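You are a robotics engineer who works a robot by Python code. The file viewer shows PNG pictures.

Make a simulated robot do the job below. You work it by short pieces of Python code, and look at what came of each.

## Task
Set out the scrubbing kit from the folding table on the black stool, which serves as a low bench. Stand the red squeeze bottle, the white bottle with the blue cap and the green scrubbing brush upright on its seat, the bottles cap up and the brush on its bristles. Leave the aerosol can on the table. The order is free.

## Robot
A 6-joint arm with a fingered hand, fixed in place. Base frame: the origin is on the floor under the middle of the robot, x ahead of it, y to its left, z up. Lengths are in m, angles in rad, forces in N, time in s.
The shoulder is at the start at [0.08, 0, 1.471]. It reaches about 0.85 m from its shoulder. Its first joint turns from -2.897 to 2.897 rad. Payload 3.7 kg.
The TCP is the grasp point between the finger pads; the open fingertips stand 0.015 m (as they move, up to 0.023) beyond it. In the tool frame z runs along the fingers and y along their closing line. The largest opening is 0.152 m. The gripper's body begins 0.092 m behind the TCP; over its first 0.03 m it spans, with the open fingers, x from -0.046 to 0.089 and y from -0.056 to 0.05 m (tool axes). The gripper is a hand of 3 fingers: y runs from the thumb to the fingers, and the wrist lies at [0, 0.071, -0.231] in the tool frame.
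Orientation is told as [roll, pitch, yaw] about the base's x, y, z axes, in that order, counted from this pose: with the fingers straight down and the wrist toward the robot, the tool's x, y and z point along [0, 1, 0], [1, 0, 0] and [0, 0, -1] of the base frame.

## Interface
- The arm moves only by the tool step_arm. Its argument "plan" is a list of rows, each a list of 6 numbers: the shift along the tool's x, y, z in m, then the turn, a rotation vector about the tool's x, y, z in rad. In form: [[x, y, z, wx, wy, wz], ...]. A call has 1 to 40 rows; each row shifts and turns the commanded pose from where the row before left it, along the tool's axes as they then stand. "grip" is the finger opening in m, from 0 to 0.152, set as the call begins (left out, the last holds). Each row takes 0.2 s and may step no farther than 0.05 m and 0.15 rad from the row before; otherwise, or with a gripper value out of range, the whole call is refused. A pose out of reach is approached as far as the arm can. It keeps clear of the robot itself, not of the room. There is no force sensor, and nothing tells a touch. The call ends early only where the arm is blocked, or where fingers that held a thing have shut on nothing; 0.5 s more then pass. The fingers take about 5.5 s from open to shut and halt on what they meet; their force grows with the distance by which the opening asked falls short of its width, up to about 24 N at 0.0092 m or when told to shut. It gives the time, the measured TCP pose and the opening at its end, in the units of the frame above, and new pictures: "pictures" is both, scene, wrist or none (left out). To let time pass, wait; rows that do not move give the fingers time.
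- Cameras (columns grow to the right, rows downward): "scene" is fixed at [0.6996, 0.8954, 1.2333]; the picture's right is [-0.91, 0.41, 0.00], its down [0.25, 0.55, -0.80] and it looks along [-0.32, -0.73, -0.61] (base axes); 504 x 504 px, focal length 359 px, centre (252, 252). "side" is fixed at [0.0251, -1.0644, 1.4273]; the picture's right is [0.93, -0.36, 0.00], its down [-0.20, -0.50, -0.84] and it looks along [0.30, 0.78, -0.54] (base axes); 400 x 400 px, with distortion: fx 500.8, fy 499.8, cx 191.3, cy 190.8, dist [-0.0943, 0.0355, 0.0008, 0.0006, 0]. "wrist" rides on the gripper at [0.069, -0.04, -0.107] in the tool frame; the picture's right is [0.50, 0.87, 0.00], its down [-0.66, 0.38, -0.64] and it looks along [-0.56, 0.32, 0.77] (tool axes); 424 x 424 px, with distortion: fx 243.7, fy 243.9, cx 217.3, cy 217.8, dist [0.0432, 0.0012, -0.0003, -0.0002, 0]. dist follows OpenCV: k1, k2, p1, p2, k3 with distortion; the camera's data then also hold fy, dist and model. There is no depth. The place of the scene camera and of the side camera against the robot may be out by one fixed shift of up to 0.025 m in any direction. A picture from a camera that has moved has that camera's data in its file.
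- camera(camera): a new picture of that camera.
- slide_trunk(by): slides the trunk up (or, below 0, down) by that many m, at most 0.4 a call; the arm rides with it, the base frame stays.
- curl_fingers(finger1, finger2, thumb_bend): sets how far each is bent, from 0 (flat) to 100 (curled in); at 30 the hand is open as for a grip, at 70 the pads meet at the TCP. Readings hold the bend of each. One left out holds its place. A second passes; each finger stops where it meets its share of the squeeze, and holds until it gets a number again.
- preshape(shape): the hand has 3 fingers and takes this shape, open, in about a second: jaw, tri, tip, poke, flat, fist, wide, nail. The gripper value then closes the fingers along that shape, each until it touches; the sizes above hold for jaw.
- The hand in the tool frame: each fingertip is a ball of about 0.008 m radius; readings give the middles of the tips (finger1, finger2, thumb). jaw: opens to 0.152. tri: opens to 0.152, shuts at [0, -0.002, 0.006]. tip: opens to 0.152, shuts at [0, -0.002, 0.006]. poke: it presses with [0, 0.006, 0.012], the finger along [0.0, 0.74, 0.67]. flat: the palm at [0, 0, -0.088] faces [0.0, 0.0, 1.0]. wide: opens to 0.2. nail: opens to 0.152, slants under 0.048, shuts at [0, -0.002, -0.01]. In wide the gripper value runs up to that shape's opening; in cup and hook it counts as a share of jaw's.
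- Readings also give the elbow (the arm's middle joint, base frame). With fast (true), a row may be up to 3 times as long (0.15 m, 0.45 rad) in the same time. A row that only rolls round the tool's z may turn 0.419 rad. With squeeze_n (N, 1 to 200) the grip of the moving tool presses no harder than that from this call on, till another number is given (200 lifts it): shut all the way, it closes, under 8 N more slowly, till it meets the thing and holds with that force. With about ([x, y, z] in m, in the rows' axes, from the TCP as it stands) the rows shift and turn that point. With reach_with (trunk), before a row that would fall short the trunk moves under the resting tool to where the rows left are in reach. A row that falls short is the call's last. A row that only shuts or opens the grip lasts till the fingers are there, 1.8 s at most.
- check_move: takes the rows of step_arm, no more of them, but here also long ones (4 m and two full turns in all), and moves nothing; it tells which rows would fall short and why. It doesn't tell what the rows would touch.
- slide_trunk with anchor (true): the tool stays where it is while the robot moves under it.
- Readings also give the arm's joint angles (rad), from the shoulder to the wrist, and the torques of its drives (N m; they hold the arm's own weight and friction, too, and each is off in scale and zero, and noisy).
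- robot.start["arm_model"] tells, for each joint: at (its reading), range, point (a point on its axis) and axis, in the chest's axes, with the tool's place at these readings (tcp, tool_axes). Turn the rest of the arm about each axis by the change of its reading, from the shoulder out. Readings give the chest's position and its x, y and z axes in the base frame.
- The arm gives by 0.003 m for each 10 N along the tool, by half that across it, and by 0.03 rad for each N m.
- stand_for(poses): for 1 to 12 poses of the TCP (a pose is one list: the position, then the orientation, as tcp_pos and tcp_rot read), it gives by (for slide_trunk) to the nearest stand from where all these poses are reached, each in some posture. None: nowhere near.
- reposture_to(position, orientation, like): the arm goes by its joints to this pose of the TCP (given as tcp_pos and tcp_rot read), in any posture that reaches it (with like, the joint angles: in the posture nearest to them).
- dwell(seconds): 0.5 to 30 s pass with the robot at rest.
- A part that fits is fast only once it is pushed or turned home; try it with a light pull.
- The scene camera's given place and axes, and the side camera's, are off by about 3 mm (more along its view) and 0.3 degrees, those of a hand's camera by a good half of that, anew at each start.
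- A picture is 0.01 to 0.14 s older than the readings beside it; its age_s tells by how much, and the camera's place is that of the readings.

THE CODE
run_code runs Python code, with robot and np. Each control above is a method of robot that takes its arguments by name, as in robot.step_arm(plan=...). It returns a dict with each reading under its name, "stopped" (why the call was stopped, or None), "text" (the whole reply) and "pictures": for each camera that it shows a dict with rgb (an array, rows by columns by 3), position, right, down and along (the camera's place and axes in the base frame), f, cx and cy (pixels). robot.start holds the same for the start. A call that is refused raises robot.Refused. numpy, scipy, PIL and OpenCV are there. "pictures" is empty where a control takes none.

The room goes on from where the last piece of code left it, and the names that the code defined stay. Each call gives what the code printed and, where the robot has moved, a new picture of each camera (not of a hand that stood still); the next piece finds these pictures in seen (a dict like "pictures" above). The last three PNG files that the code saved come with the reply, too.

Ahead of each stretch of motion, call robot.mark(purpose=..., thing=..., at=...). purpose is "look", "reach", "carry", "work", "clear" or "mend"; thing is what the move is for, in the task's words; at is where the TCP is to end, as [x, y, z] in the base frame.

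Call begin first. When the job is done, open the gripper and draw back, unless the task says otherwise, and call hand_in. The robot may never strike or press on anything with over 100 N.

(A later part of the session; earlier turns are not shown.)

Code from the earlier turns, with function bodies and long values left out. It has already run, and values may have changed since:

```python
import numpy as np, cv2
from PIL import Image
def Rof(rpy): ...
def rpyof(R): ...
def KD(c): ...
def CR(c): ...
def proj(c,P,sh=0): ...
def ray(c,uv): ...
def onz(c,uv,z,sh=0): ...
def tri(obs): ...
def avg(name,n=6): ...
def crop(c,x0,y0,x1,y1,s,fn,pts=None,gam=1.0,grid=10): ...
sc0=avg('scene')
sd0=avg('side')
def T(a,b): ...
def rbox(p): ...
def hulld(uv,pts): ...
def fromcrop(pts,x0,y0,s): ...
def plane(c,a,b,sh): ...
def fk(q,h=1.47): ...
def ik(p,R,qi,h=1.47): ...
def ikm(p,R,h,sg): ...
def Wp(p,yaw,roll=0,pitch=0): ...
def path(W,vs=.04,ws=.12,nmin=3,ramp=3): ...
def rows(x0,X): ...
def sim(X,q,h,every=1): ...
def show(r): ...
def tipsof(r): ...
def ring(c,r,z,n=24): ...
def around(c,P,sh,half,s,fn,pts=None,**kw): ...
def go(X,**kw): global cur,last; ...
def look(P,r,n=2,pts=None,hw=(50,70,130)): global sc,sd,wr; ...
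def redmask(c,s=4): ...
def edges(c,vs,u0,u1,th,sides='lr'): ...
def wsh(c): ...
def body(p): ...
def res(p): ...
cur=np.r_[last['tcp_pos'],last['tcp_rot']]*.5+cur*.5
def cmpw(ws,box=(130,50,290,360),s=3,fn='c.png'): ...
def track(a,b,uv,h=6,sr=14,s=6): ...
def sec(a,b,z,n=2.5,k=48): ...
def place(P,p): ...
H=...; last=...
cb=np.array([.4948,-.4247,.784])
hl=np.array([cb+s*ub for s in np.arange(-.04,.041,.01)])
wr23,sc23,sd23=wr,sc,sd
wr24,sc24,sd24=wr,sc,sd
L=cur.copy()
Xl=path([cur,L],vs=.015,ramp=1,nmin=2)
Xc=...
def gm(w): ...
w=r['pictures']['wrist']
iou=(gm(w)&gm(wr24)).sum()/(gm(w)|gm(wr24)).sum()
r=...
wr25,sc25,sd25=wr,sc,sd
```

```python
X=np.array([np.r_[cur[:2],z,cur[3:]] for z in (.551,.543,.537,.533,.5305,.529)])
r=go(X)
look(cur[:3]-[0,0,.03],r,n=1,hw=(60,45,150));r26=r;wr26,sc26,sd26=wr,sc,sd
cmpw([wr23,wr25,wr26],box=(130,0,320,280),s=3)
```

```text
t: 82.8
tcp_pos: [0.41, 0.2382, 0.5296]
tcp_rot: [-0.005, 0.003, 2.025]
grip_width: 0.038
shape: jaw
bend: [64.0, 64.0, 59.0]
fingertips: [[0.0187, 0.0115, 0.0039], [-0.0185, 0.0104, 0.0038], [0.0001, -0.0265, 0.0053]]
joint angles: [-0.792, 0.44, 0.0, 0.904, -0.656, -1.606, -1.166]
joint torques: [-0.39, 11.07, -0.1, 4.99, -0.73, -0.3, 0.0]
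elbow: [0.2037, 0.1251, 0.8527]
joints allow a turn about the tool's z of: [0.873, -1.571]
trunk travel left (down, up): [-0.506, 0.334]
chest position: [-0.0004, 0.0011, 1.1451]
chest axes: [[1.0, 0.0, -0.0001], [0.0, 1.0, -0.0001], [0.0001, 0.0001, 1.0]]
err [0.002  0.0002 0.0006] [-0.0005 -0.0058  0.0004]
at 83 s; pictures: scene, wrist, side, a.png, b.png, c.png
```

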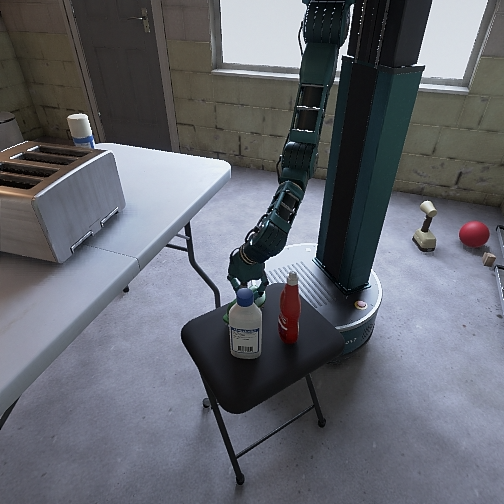

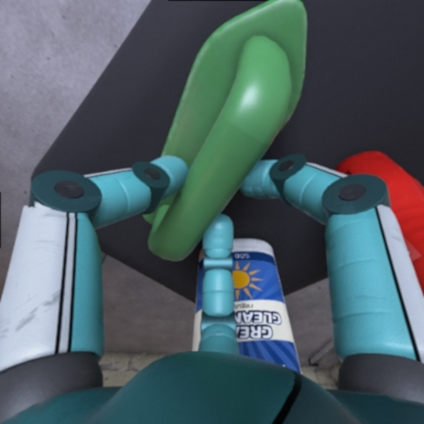

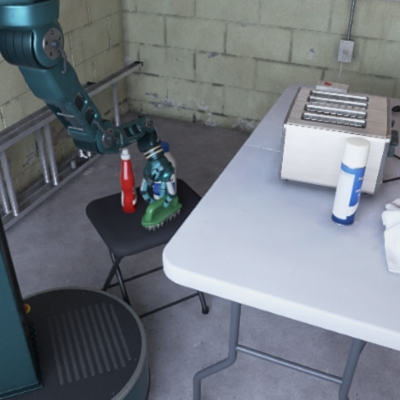

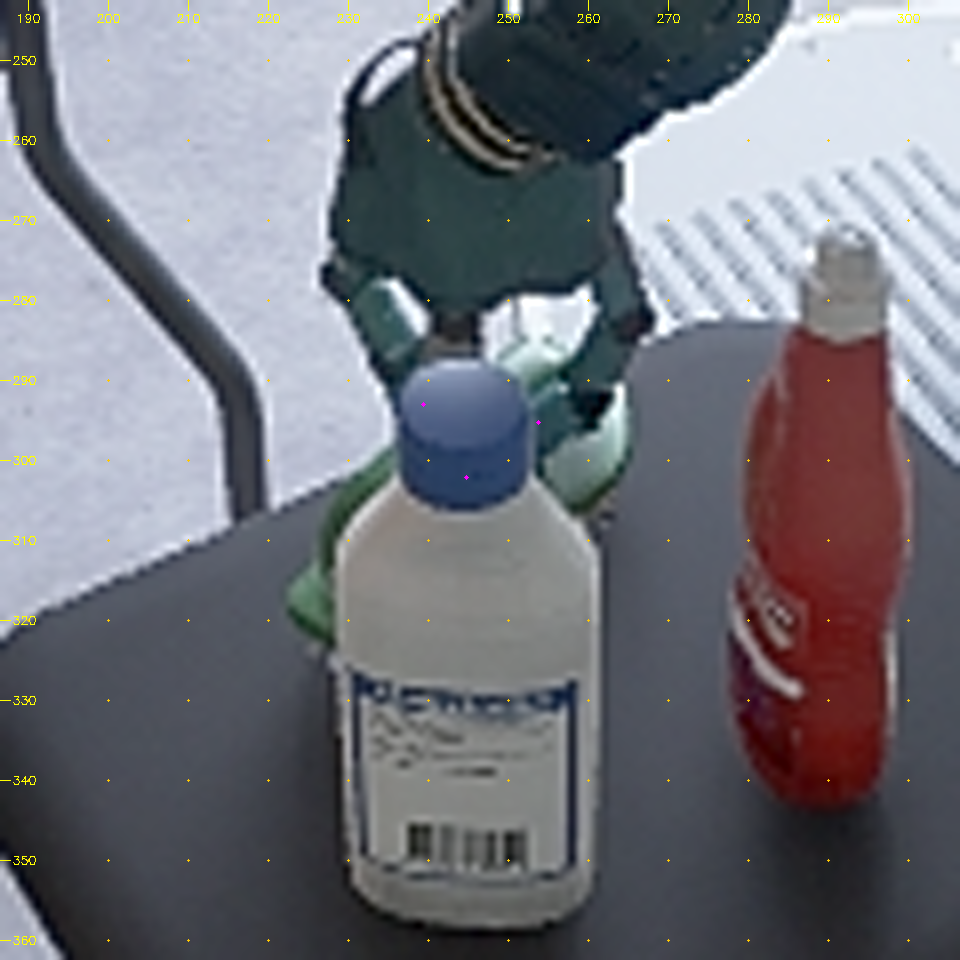

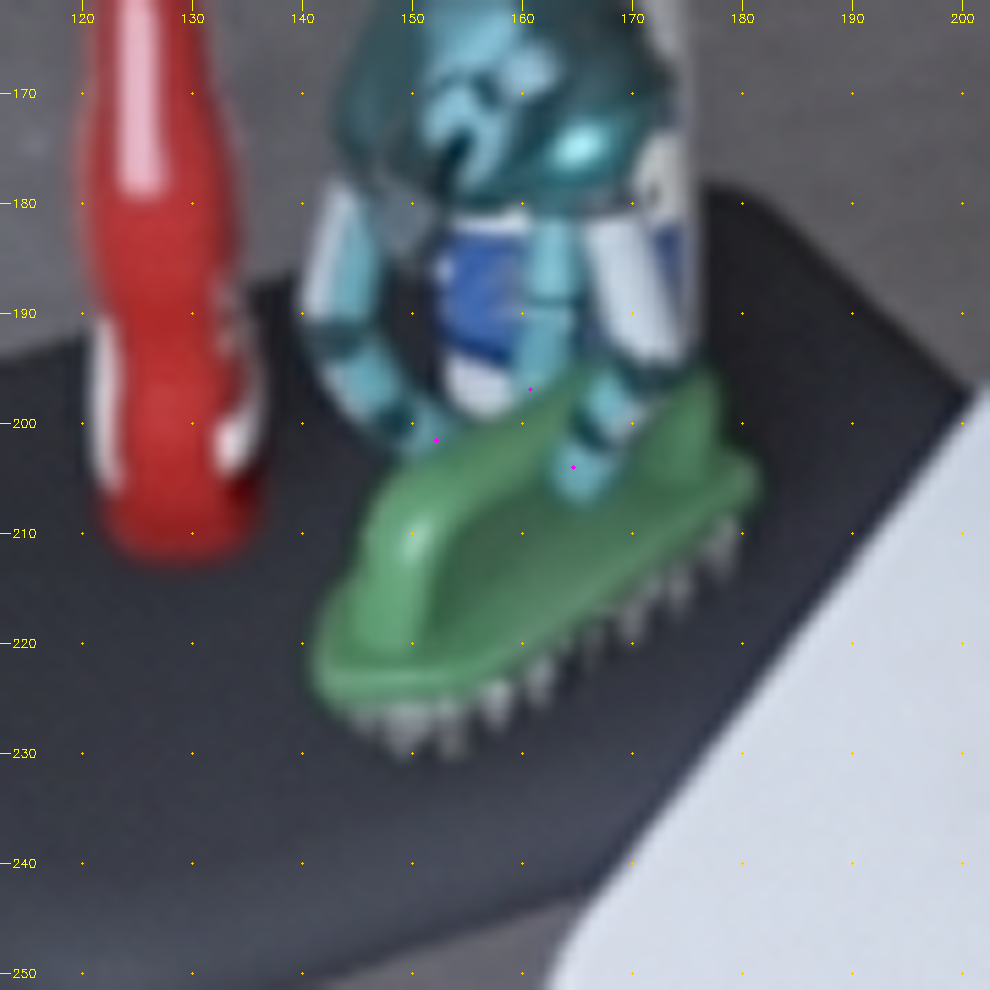

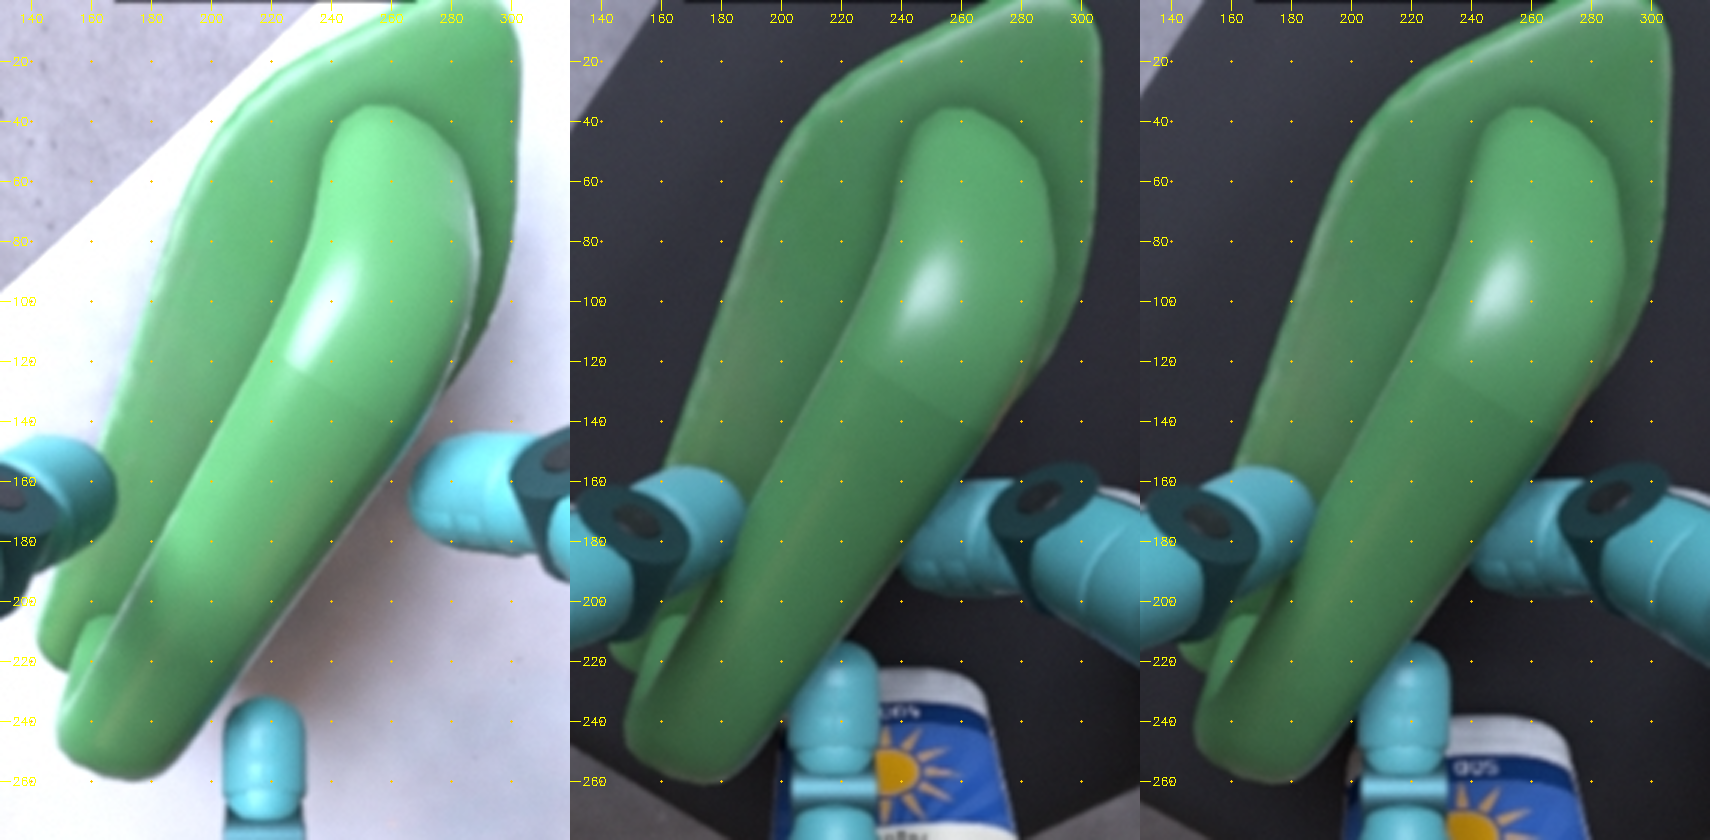

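```python
G=cur.copy();G[2]-=.001
Xr=path([G,Wp((.408,.238,.585),117),Wp((.412,.222,.66),130),Wp((.43,.165,.735),146)],vs=.045,ws=.12,ramp=3)
sim(Xr,np.array(last['joint angles']),H)
assert 'every row is in reach' in robot.check_move(plan=rows(cur,np.r_[[G],Xr]))['text']
robot.mark(purpose='clear',thing='green scrubbing brush',at=[.43,.165,.735])
r=go(np.array([G]*3),grip=.075)
assert r['grip_width']>.065
r=go(Xr)
scF=avg('scene',3);sdF=avg('side',3);wrF=avg('wrist',2)
crop(scF,170,230,360,420,5,'a.png',gam=.7,grid=0);crop(sdF,75,110,225,260,7,'b.png',gam=.8,grid=0)
d1=np.abs(scF['rgb'].astype(int)-sc0['rgb']).clip(0,85)*3;d2=np.abs(sdF['rgb'].astype(int)-sd0['rgb']).clip(0,85)*3
Image.fromarray(np.hstack([d1,np.pad(d2,((0,104),(0,0),(0,0)))]).astype(np.uint8)).save('c.png')
```

```text
0 [0.408 0.238 0.538] [  0.   0. 116.] [-0.79  0.42  0.    0.98 -0.65 -1.65 -1.2 ] 0.0 elbow [0.2  0.12 0.85]
1 [0.409 0.236 0.566] [  0.   0. 118.] [-0.79  0.38  0.    1.15 -0.67 -1.73 -1.32] 0.0 elbow [0.19 0.11 0.84]
2 [0.411 0.229 0.604] [  0.   0. 122.] [-0.78  0.34  0.    1.36 -0.7  -1.81 -1.49] 0.0 elbow [0.18 0.1  0.84]
3 [0.414 0.217 0.642] [  0.   0. 128.] [-0.75  0.31  0.    1.55 -0.73 -1.85 -1.7 ] 0.0 elbow [0.18 0.09 0.83]
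4 [0.419 0.202 0.677] [  0.   0. 134.] [-0.72  0.29  0.    1.71 -0.74 -1.87 -1.9 ] 0.0 elbow [0.18 0.09 0.83]
5 [0.424 0.185 0.707] [  0.   0. 140.] [-0.67  0.28  0.    1.85 -0.72 -1.87 -2.09] 0.0 elbow [0.18 0.08 0.83]
6 [0.428 0.171 0.728] [  0.   0. 144.] [-0.63  0.29  0.    1.93 -0.69 -1.88 -2.23] 0.0 elbow [0.19 0.08 0.83]
7 [0.43  0.165 0.735] [  0.   0. 146.] [-0.61  0.29  0.    1.96 -0.68 -1.88 -2.28] 0.0 elbow [0.19 0.08 0.83]
t: 83.9
tcp_pos: [0.4102, 0.2379, 0.527]
tcp_rot: [-0.005, 0.003, 2.027]
grip_width: 0.0664
shape: jaw
bend: [54.0, 54.0, 52.0]
fingertips: [[0.0342, 0.0204, 0.0064], [-0.0331, 0.0192, 0.0069], [0.0001, -0.0427, 0.0059]]
joint angles: [-0.794, 0.442, 0.0, 0.895, -0.656, -1.6, -1.161]
joint torques: [-0.31, 11.1, -0.15, 4.66, -0.66, -0.29, -0.02]
elbow: [0.208, 0.1296, 0.8505]
joints allow a turn about the tool's z of: [0.698, -1.571]
trunk travel left (down, up): [-0.506, 0.334]
chest position: [-0.0005, 0.001, 1.1451]
chest axes: [[1.0, 0.0, 0.0], [0.0, 1.0, -0.0001], [0.0, 0.0001, 1.0]]
err [ 0.0022 -0.0001 -0.001 ] [-0.0005 -0.0058  0.0024]
t: 86.1
tcp_pos: [0.4301, 0.166, 0.7344]
tcp_rot: [-0.002, 0.005, 2.552]
grip_width: 0.075
shape: jaw
bend: [51.0, 50.0, 50.0]
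fingertips: [[0.0397, 0.0233, 0.0053], [-0.0392, 0.023, 0.0061], [0.0004, -0.0458, 0.0066]]
joint angles: [-0.609, 0.288, 0.0, 1.963, -0.679, -1.871, -2.278]
joint torques: [-0.78, 9.37, -0.1, 4.64, -0.64, 0.32, 0.05]
elbow: [0.1869, 0.0759, 0.8276]
joints allow a turn about the tool's z of: [0.175, -0.873]
trunk travel left (down, up): [-0.506, 0.334]
chest position: [-0.0005, 0.0009, 1.1451]
chest axes: [[1.0, 0.0, 0.0], [0.0, 1.0, 0.0], [0.0, 0.0, 1.0]]
err [ 0.0001  0.001  -0.0006] [-0.0011 -0.0053  0.0038]
at 86 s; pictures: scene, wrist, side, a.png, b.png, c.png
```

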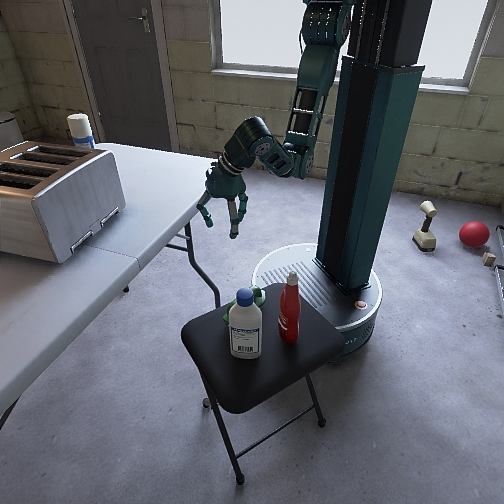

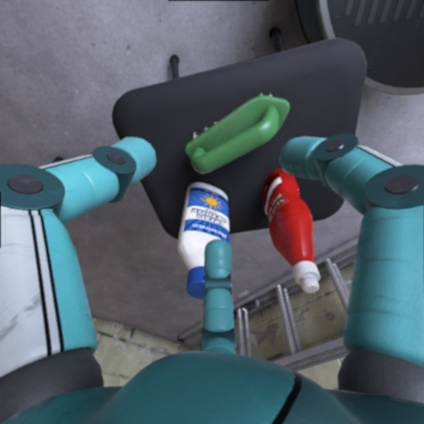

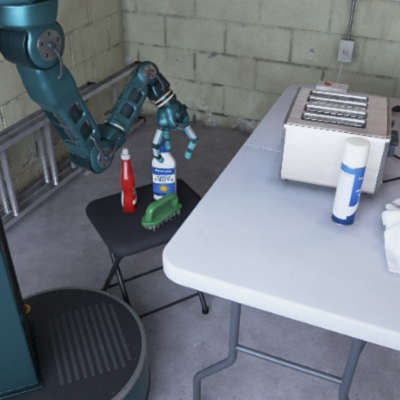

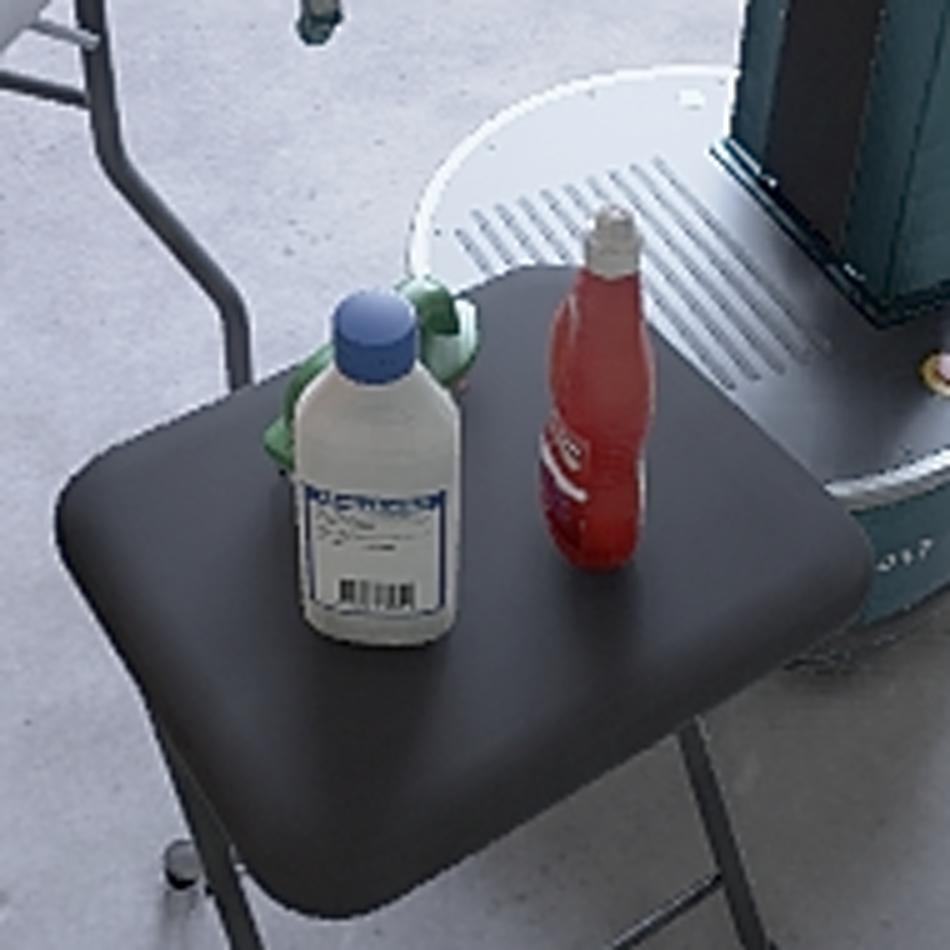

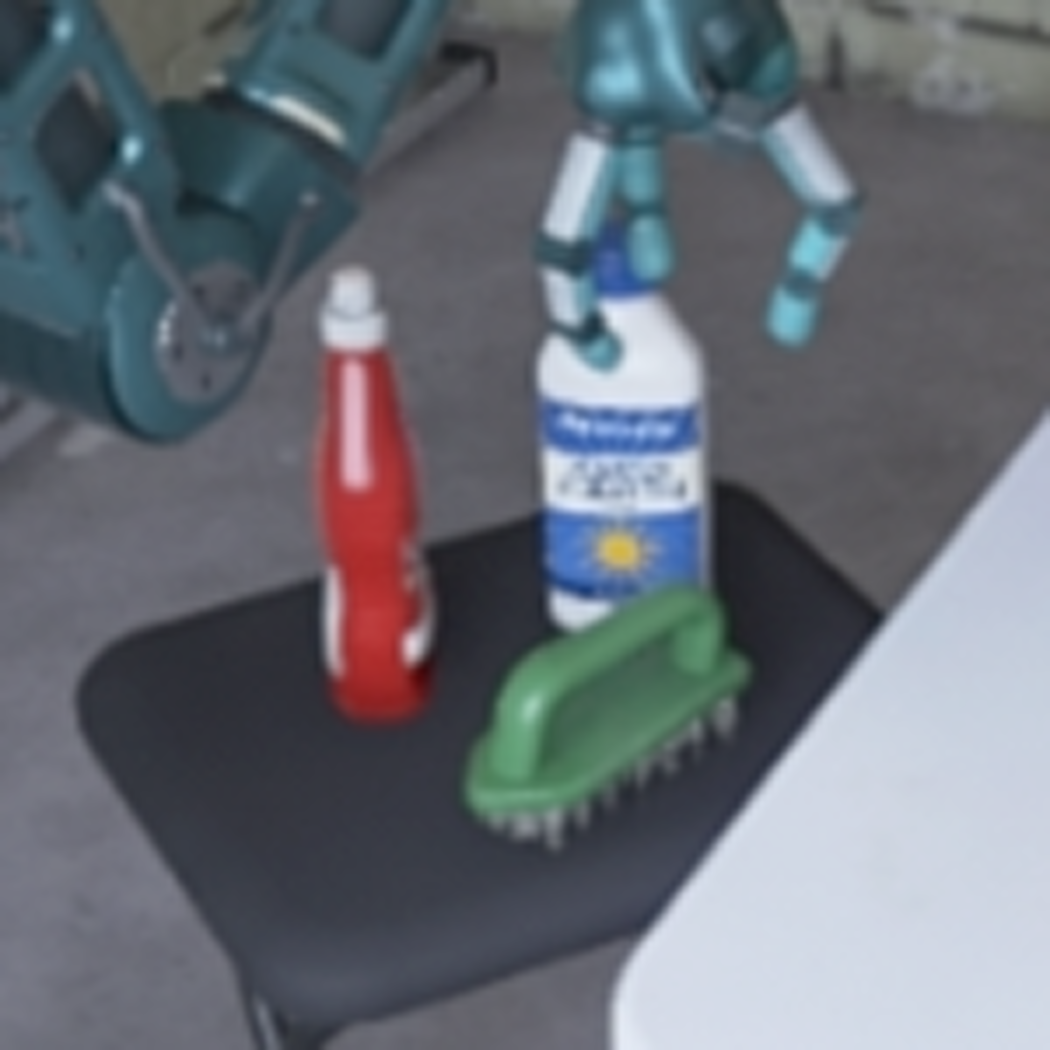

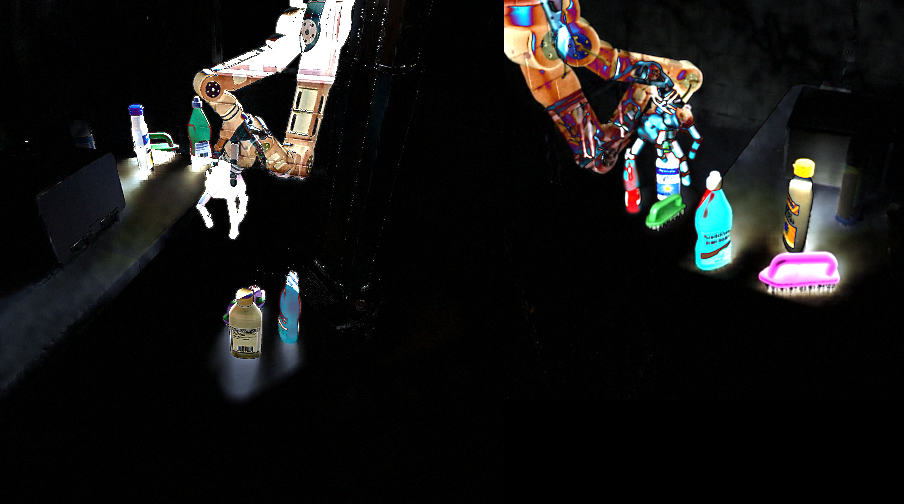

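Request:
hand_in()

```text
Handed in.
```

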